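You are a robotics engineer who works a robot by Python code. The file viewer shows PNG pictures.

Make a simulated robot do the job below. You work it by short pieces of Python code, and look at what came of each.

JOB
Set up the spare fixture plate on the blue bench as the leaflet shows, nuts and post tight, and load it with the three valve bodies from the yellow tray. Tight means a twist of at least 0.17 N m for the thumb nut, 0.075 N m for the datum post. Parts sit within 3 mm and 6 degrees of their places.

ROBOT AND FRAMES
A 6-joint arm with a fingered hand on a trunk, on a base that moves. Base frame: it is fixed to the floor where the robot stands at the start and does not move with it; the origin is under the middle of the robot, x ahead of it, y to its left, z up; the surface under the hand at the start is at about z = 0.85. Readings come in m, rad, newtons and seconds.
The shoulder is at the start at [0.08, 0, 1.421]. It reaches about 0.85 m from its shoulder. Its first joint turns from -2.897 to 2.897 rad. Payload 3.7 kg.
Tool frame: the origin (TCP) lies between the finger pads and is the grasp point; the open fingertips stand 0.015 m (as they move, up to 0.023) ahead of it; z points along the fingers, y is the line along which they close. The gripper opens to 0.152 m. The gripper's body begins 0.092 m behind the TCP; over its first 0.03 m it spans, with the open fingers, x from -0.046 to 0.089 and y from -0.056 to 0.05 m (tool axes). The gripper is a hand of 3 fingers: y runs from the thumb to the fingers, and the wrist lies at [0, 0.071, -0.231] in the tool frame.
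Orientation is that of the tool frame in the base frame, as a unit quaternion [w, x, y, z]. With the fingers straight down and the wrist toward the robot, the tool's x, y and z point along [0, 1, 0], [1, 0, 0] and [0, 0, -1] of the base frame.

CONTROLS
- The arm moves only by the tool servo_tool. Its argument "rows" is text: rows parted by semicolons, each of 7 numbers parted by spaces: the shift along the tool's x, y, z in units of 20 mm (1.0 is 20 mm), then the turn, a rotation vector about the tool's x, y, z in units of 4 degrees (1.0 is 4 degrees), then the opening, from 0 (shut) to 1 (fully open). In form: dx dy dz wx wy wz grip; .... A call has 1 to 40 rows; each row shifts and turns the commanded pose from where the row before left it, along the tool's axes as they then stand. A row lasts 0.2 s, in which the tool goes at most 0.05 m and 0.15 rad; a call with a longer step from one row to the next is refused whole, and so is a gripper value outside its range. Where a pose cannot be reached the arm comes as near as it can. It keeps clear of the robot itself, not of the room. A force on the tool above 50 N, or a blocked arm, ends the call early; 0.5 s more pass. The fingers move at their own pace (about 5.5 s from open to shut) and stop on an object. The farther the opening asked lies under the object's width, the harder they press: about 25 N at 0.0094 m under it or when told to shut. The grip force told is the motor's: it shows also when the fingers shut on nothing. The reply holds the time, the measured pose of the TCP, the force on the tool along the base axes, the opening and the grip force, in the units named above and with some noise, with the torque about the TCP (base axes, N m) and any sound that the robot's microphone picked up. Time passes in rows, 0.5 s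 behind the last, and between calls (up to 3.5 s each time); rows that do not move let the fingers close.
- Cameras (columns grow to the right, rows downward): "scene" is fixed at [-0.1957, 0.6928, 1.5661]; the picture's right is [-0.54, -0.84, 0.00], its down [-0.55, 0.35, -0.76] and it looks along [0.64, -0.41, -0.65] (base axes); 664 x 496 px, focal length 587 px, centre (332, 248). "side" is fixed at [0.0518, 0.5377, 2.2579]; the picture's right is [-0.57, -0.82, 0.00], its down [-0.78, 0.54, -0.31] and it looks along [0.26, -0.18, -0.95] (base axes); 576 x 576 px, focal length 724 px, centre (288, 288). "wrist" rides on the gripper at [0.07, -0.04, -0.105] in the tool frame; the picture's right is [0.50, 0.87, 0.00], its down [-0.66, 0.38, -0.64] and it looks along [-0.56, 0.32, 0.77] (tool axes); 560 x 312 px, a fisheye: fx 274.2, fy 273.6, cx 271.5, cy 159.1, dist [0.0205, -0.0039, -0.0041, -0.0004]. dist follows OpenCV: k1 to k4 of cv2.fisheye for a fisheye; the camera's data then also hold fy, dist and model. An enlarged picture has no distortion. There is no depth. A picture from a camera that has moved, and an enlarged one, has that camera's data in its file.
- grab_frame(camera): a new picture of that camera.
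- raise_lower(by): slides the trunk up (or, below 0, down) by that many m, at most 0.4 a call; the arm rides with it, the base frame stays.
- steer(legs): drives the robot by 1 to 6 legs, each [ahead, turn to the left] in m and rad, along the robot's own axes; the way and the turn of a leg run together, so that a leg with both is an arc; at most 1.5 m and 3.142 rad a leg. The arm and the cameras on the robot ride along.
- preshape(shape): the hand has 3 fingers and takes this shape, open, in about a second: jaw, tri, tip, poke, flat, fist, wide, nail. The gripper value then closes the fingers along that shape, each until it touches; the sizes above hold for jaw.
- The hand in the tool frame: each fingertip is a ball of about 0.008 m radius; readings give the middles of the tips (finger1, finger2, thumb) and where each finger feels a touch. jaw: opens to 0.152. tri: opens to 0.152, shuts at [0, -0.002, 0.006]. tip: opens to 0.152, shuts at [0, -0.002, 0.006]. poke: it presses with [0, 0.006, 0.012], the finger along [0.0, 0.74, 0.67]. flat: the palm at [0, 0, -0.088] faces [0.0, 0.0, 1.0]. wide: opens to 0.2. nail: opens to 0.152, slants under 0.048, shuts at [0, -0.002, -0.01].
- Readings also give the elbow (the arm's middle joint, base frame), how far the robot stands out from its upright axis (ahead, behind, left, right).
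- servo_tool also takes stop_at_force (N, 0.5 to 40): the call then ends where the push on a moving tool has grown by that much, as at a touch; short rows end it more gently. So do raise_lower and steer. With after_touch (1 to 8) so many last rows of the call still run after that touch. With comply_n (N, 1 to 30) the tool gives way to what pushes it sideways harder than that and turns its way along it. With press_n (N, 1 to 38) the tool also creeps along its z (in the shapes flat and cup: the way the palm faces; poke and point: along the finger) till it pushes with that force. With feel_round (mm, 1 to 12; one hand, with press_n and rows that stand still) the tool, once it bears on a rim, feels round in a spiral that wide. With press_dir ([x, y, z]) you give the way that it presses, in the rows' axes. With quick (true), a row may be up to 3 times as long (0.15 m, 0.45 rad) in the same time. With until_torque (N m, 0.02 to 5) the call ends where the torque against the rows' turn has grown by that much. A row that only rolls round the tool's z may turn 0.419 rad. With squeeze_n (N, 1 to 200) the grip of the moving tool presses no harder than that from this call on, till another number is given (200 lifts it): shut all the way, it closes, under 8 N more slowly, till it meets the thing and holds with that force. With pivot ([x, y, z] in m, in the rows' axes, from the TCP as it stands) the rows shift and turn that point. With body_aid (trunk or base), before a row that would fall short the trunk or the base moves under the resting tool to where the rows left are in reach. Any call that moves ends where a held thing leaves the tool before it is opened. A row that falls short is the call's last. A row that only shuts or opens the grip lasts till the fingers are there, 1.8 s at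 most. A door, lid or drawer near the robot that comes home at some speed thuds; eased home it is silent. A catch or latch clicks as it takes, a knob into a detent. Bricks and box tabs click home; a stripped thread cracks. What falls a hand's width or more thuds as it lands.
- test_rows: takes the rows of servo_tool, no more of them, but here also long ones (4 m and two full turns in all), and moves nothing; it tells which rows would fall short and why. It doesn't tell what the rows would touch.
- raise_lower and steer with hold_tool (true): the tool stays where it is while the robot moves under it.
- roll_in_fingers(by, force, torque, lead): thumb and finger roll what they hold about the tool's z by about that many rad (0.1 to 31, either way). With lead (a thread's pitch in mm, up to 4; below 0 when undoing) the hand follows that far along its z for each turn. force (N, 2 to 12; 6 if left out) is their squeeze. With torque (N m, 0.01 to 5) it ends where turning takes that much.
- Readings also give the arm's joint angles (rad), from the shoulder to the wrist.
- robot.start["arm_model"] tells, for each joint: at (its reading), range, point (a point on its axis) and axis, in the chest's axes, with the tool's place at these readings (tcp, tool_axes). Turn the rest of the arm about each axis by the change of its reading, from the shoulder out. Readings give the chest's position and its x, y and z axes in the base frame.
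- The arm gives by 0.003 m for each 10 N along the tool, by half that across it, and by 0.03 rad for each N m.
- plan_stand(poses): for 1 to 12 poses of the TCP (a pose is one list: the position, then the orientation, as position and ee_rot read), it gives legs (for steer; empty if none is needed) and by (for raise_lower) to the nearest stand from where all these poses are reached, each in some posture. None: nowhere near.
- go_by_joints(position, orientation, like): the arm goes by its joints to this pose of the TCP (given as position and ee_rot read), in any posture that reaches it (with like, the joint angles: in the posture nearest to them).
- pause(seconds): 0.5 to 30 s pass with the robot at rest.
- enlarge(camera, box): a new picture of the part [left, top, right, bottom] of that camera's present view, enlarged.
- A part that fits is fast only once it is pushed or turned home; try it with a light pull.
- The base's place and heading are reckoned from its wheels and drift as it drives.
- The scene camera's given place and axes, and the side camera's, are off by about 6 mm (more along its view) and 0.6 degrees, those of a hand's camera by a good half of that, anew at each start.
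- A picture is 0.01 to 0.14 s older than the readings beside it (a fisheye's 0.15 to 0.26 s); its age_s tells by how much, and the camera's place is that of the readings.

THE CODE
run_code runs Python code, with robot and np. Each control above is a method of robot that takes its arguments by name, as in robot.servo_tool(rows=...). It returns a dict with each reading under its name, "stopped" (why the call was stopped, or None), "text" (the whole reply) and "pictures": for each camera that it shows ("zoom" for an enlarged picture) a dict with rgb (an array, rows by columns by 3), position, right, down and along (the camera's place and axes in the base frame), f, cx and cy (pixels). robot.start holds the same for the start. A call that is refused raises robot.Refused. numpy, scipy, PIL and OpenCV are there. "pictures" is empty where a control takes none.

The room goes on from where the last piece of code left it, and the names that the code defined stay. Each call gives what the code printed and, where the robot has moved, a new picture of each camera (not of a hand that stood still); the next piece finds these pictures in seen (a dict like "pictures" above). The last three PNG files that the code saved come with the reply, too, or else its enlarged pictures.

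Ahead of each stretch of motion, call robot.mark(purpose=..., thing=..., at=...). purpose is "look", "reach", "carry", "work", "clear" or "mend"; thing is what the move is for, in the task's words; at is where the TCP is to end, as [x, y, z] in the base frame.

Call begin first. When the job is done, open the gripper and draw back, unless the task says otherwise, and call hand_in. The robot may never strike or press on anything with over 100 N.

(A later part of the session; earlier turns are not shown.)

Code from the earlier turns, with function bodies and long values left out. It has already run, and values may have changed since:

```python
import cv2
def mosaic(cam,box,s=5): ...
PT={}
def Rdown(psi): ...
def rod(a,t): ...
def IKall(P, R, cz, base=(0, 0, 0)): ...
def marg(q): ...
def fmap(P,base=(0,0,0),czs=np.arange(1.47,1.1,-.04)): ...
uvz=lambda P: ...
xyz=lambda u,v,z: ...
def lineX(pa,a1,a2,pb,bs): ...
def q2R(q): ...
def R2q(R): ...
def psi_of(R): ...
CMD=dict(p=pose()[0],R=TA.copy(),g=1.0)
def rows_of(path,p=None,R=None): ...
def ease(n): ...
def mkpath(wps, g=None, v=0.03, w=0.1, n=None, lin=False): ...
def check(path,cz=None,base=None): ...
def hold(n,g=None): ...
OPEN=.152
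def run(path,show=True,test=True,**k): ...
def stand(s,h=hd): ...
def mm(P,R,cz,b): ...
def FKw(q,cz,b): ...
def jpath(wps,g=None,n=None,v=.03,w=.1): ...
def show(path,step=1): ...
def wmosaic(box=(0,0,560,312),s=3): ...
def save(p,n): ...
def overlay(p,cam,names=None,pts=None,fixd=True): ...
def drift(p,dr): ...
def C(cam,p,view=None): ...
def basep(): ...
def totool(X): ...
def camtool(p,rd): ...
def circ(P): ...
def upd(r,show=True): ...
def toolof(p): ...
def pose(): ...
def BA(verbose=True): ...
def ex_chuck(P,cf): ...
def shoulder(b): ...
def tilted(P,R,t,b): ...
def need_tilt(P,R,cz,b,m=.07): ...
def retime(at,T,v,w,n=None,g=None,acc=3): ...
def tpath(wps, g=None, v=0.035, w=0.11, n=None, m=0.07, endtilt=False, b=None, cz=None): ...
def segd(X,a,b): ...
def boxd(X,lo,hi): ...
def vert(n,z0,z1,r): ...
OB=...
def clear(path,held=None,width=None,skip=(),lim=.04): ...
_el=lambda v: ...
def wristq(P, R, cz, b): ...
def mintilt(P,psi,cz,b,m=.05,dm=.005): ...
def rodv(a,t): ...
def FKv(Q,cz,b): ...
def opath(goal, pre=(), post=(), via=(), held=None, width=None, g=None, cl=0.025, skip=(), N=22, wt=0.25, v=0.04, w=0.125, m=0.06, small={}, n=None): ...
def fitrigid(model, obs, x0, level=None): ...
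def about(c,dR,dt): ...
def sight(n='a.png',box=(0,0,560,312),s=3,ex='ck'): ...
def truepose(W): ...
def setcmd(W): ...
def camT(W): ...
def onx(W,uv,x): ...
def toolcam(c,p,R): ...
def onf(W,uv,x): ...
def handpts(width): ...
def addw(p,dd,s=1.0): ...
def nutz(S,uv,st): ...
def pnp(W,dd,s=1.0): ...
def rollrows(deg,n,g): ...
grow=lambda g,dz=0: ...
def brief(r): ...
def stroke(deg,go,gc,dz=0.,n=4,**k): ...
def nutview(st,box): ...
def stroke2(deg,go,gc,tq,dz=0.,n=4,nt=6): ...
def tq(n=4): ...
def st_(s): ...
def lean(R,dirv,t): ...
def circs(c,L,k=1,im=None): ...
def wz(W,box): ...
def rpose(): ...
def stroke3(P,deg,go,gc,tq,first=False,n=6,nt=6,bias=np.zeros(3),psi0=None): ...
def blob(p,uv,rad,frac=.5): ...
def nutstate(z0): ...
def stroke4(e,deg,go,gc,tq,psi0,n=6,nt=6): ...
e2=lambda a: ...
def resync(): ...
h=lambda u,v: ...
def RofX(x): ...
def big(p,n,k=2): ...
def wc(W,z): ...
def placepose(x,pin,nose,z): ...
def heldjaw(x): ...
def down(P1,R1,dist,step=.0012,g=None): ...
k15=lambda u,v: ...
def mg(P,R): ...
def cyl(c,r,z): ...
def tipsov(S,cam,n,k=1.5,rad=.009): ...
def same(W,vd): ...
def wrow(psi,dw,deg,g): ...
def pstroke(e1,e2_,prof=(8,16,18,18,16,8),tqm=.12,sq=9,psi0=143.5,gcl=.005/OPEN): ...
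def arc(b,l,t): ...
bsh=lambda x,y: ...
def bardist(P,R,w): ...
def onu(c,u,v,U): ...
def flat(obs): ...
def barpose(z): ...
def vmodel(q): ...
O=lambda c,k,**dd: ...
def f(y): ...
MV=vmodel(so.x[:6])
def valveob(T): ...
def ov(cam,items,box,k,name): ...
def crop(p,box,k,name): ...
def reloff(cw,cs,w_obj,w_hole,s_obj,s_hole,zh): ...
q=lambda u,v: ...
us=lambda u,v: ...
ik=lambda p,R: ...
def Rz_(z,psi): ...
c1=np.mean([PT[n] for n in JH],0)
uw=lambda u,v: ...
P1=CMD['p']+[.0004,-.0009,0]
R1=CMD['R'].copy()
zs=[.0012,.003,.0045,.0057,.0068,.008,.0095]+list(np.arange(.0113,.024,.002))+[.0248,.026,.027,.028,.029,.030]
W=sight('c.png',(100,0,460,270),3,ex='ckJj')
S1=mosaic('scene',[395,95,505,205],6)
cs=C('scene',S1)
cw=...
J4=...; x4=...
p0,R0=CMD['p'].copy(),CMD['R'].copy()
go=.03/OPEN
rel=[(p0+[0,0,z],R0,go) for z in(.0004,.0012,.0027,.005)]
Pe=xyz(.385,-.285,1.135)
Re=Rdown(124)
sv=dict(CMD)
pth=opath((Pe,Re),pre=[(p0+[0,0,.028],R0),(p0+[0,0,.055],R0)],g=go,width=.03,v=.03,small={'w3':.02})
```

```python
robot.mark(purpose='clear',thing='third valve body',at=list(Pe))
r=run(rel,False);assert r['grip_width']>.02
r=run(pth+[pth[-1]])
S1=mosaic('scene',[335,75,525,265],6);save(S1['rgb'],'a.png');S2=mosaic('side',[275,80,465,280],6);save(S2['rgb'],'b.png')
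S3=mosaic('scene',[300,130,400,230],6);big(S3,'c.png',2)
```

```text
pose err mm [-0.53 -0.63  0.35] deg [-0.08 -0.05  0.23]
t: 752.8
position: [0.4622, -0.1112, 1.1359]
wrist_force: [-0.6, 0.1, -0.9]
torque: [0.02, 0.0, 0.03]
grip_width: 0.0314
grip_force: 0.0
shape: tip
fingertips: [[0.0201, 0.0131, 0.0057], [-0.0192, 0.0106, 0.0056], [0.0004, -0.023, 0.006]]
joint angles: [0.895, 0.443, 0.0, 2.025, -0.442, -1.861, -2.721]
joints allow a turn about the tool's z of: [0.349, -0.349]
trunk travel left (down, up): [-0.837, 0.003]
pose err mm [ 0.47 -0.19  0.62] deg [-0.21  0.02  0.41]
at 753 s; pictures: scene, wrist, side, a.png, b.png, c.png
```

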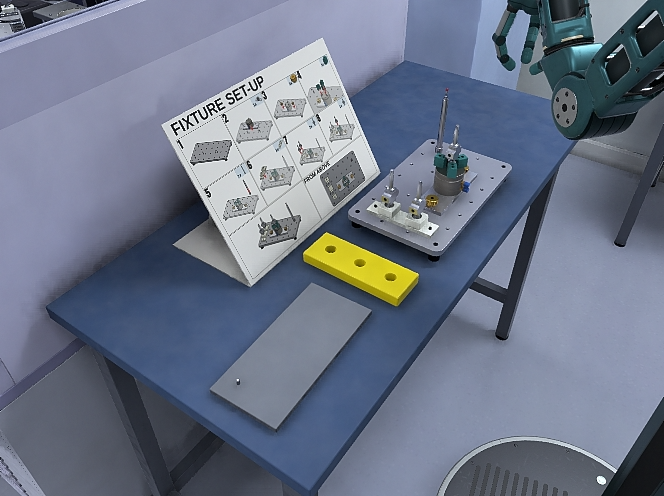

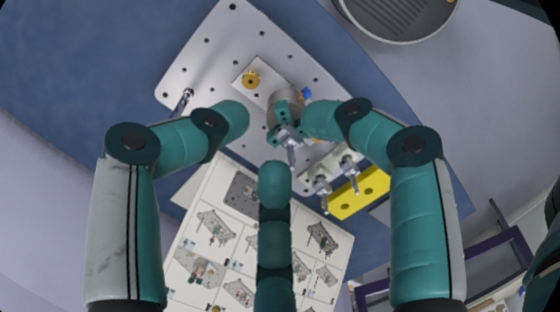

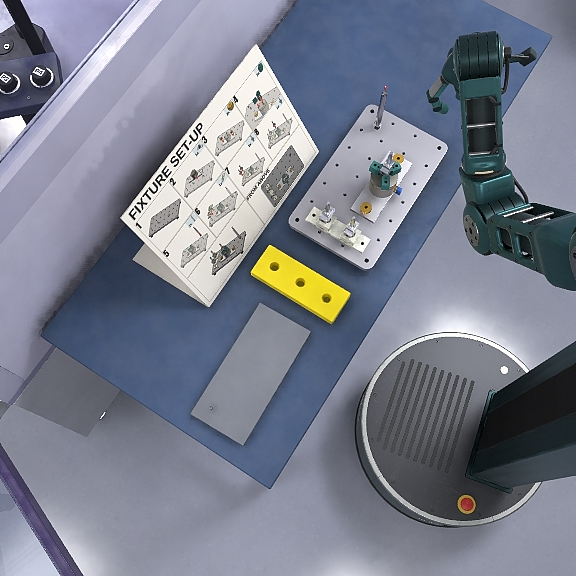

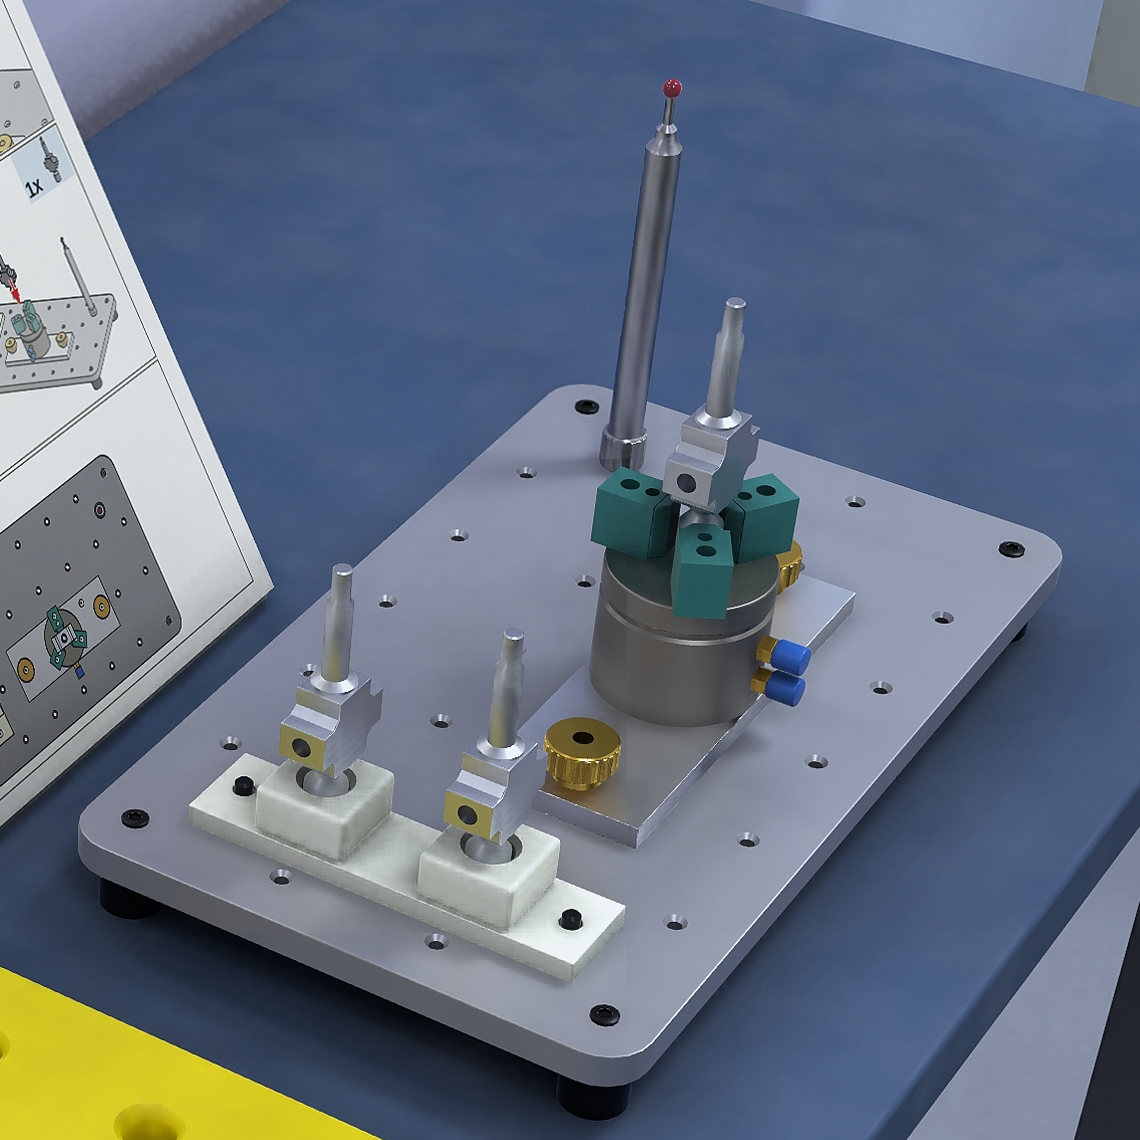

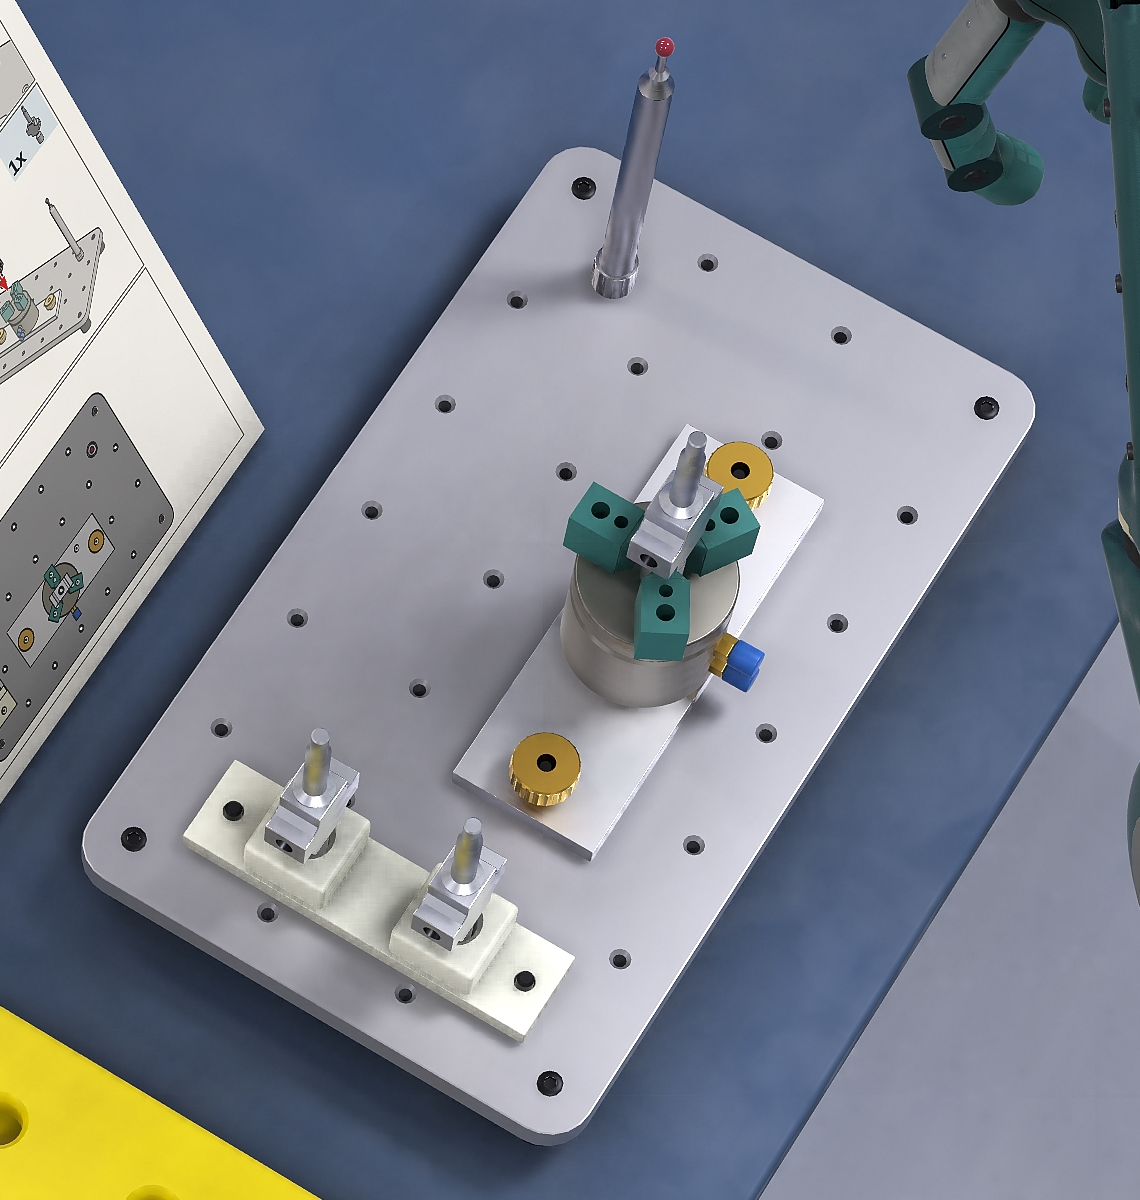

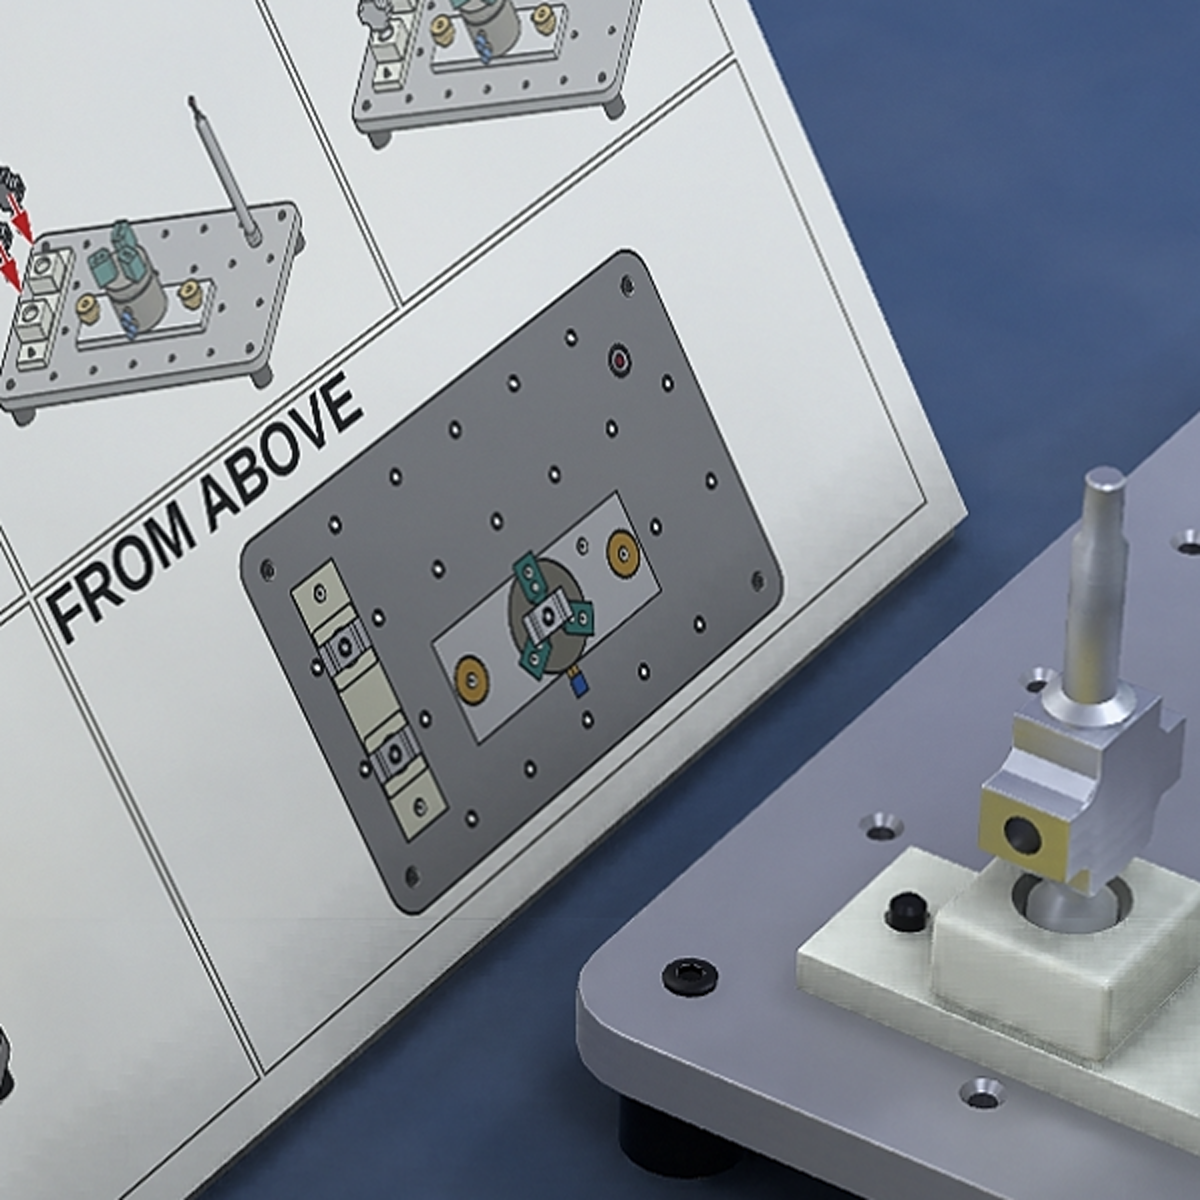

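```python
def strip(p,boxes,k,name):save(np.hstack([cv2.resize(p['rgb'][y:y+hh,x:x+ww],None,fx=k,fy=k,interpolation=cv2.INTER_CUBIC) for x,y,ww,hh in boxes]),name)
BS=[(265,550,130,240),(430,615,130,240),(645,285,130,240)];BD=[(250,715,130,170),(400,805,130,170),(615,420,130,170)]
strip(S1,BS,3,'a.png');strip(S2,BD,3,'b.png')
W=sight('c.png',(160,20,380,210),5,ex='ckJj')
```

```text
at 753 s; pictures: a.png, b.png, c.png
```

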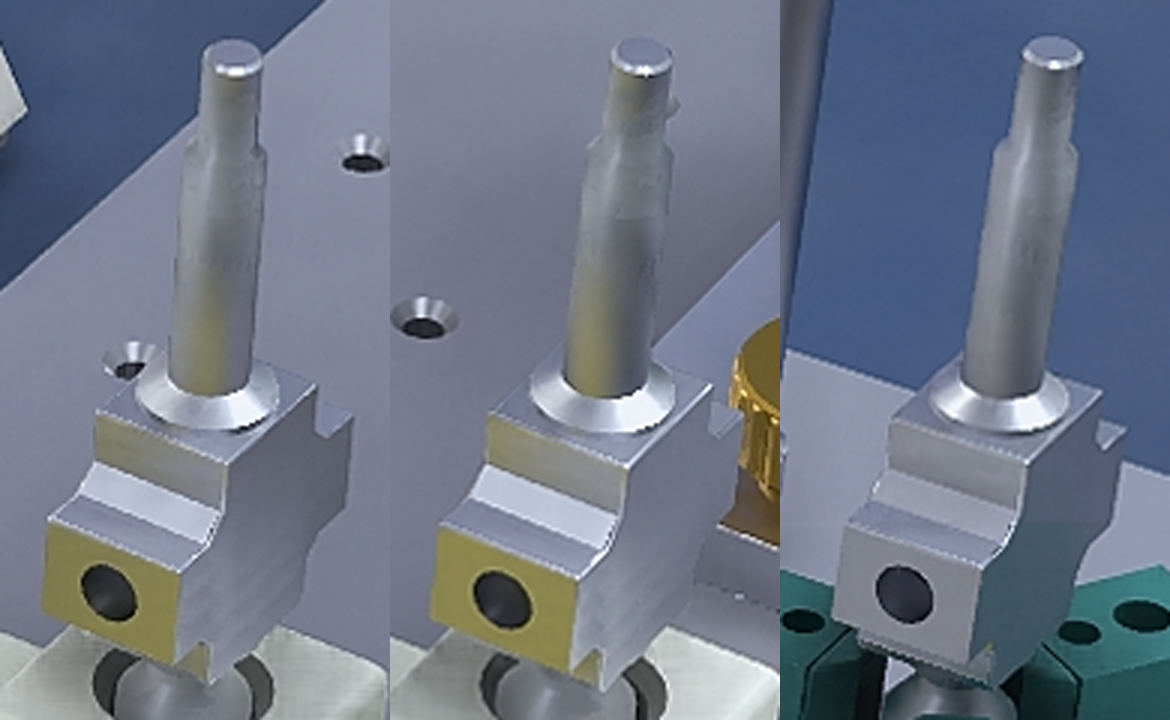

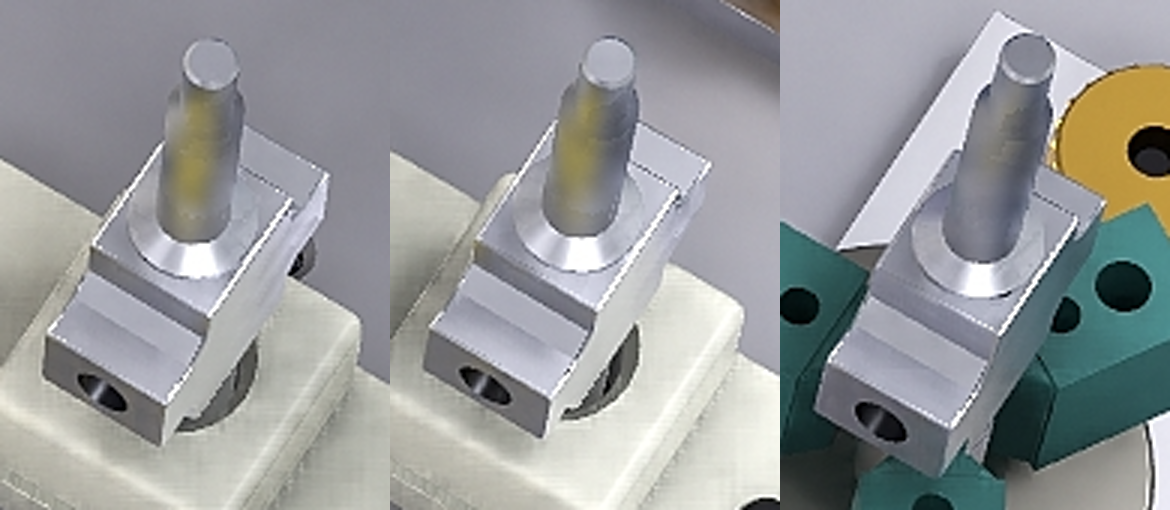

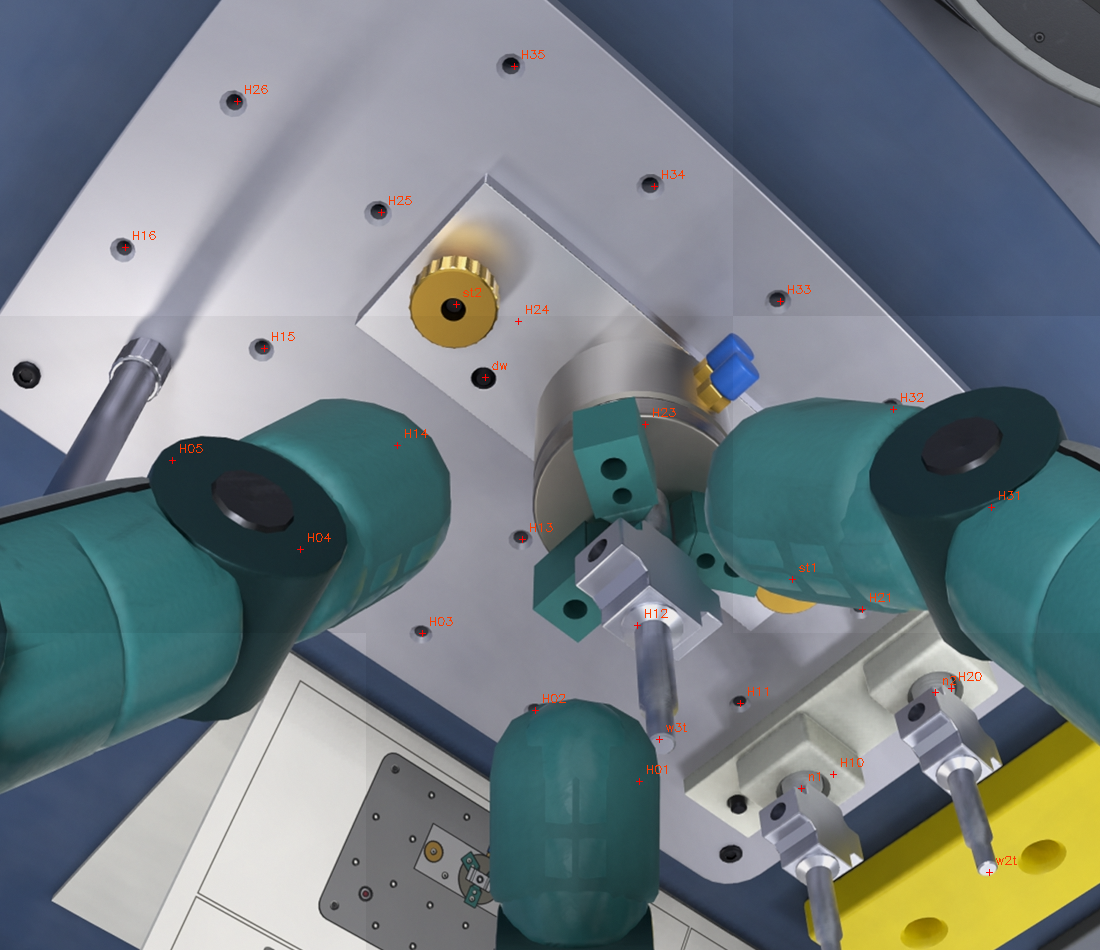

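```python
cs=C('scene',S1);cd=C('side',S2)
A=[dict(tip=(233,54),op=(109,592),apm=(49,519),app=(181,573),tpp=(226,463),tpm=(96,413),tmp=(316,385),amp=(354,417)),
   dict(tip=(642,54),op=(503,599),apm=(439,526),app=(580,581),tpp=(627,466),tpm=(490,416),tmp=(712,385)),
   dict(tip=(1052,50),op=(905,594),apm=(844,523),app=(982,571),tpp=(1027,462),tpm=(891,418),tmp=(1101,392),amp=(1127,429))]
B=[dict(tip=(210,64),op=(102,392),apm=(47,338),app=(166,409),tpp=(209,318),tpm=(92,248),tmp=(292,200),amp=(328,174)),
   dict(tip=(608,61),op=(485,387),apm=(430,330),app=(550,401),tpp=(598,315),tpm=(477,246),tmp=(679,193),amp=(712,163)),
   dict(tip=(1028,59),op=(881,422),apm=(825,361),app=(952,428),tpp=(1000,335),tpm=(873,270),tmp=(1076,223),amp=(1106,203))]
for i,tg in enumerate([np.r_[PT['n1'][:2],.8903],np.r_[PT['n2'][:2],.8903],np.r_[c1[:2],.9353]]):
    ob=[(cs,n,np.array([BS[i][0]+(u-390*i)/3,BS[i][1]+v/3])) for n,(u,v) in A[i].items()]+[(cd,n,np.array([BD[i][0]+(u-390*i)/3,BD[i][1]+v/3])) for n,(u,v) in B[i].items()]
    xx,JJ=fitrigid(MV,ob,np.r_[tg+[0,0,.094],0,0,1.96]);print('bottom off mm',((JJ['bot']-tg)*1000).round(1),'tip off',((JJ['tip']-tg-[0,0,.094])*1000).round(1))
# anything else moved since the start?
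for cam in('scene','side'):
    a=robot.start['pictures'][cam]['rgb'];b_=robot.grab_frame(camera=cam)['pictures'][cam]['rgb'];save(np.hstack([a,b_]),cam+'.png')
```

```text
fit res [-0.1  0.7  0.4  0.4 -0.3  0.3 -0.7 -0.1  0.6  0.2  0.2 -0.5  0.3 -0.4
 -0.2 -0.6  0.3 -0.5  0.4  0.8 -0.2 -0.2 -0.4 -0.3  0.   0.1 -0.6 -0.2
  0.2 -0.2  0.1  0.4] tilt [0.29 0.44] yaw 111.58
bottom off mm [-1.4  0.9  0. ] tip off [-0.6  0.4  0. ]
fit res [-0.4  0.1  0.2  0.4  0.4 -0.2 -0.7 -0.3  0.3  0.8 -0.1 -0.5  0.3 -0.3
  0.4  0.3  0.5  0.3  0.1  0.6  0.3  0.6 -0.4 -0.7 -0.4 -1.4 -0.1 -0.5
 -0.4  0.7] tilt [0.3  0.45] yaw 112.0
bottom off mm [-0.7  1.2  0. ] tip off [0.  0.7 0. ]
fit res [-0.   0.8 -0.   0.1  0.3 -0.  -0.7 -0.7  0.3  0.1  0.4 -0.4  0.5 -0.1
 -0.3  0.3 -0.2 -0.6 -0.1  0.2  0.5  0.6 -1.1  1.4 -0.7  0.9  0.7 -0.6
  0.6 -1.2 -0.2 -0.8] tilt [0.32 0.32] yaw 112.0
bottom off mm [-1.6  0.3 -0.3] tip off [-1.1 -0.2 -0.3]
at 753 s; pictures: scene.png, side.png
```

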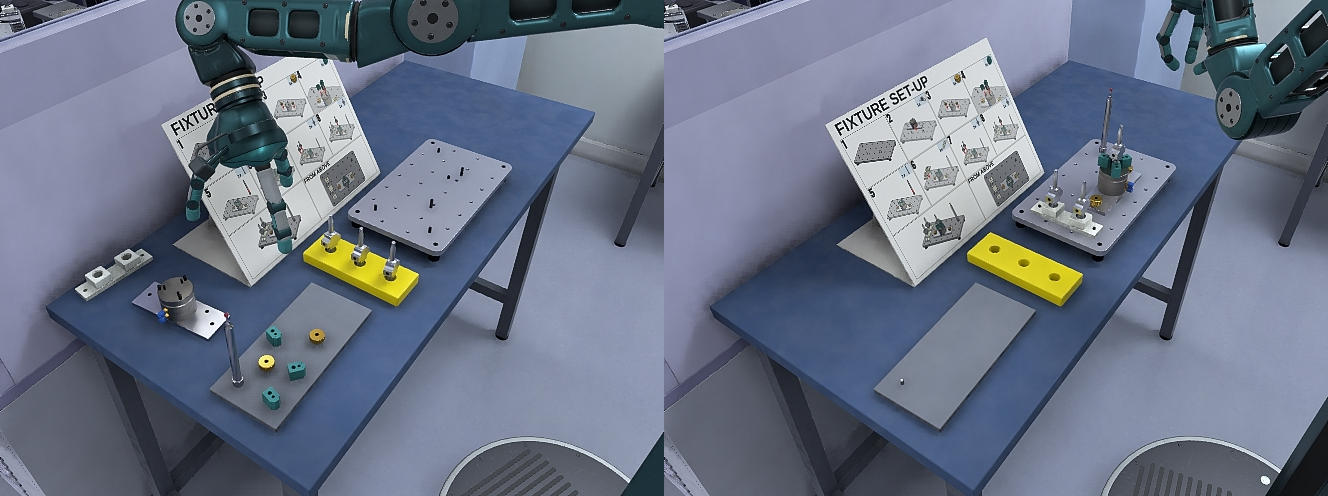

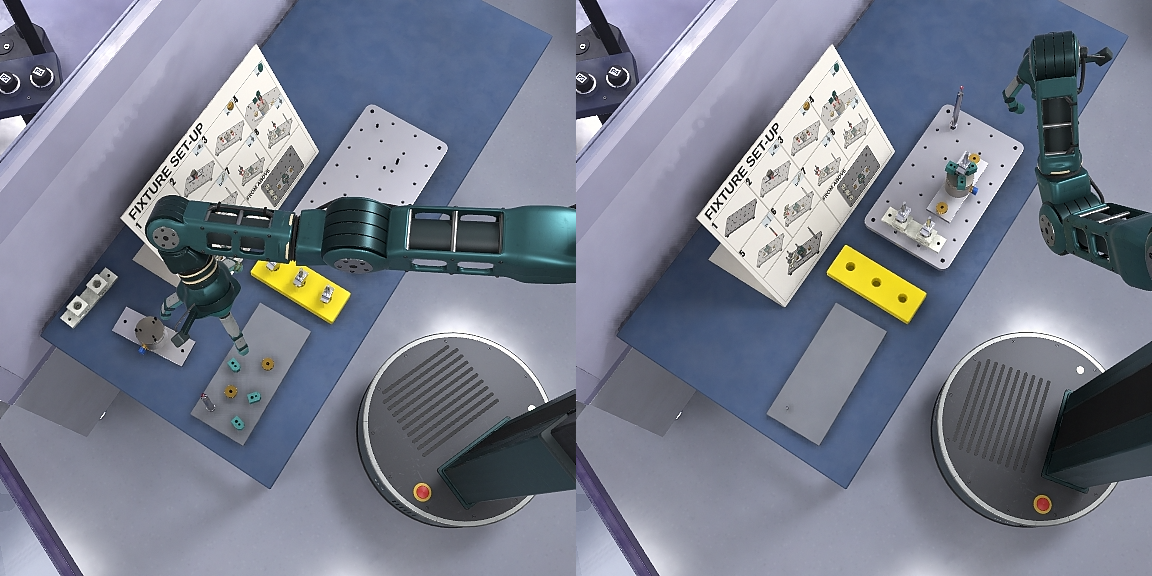

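Request:
hand_in()

```text
Handed in.
```

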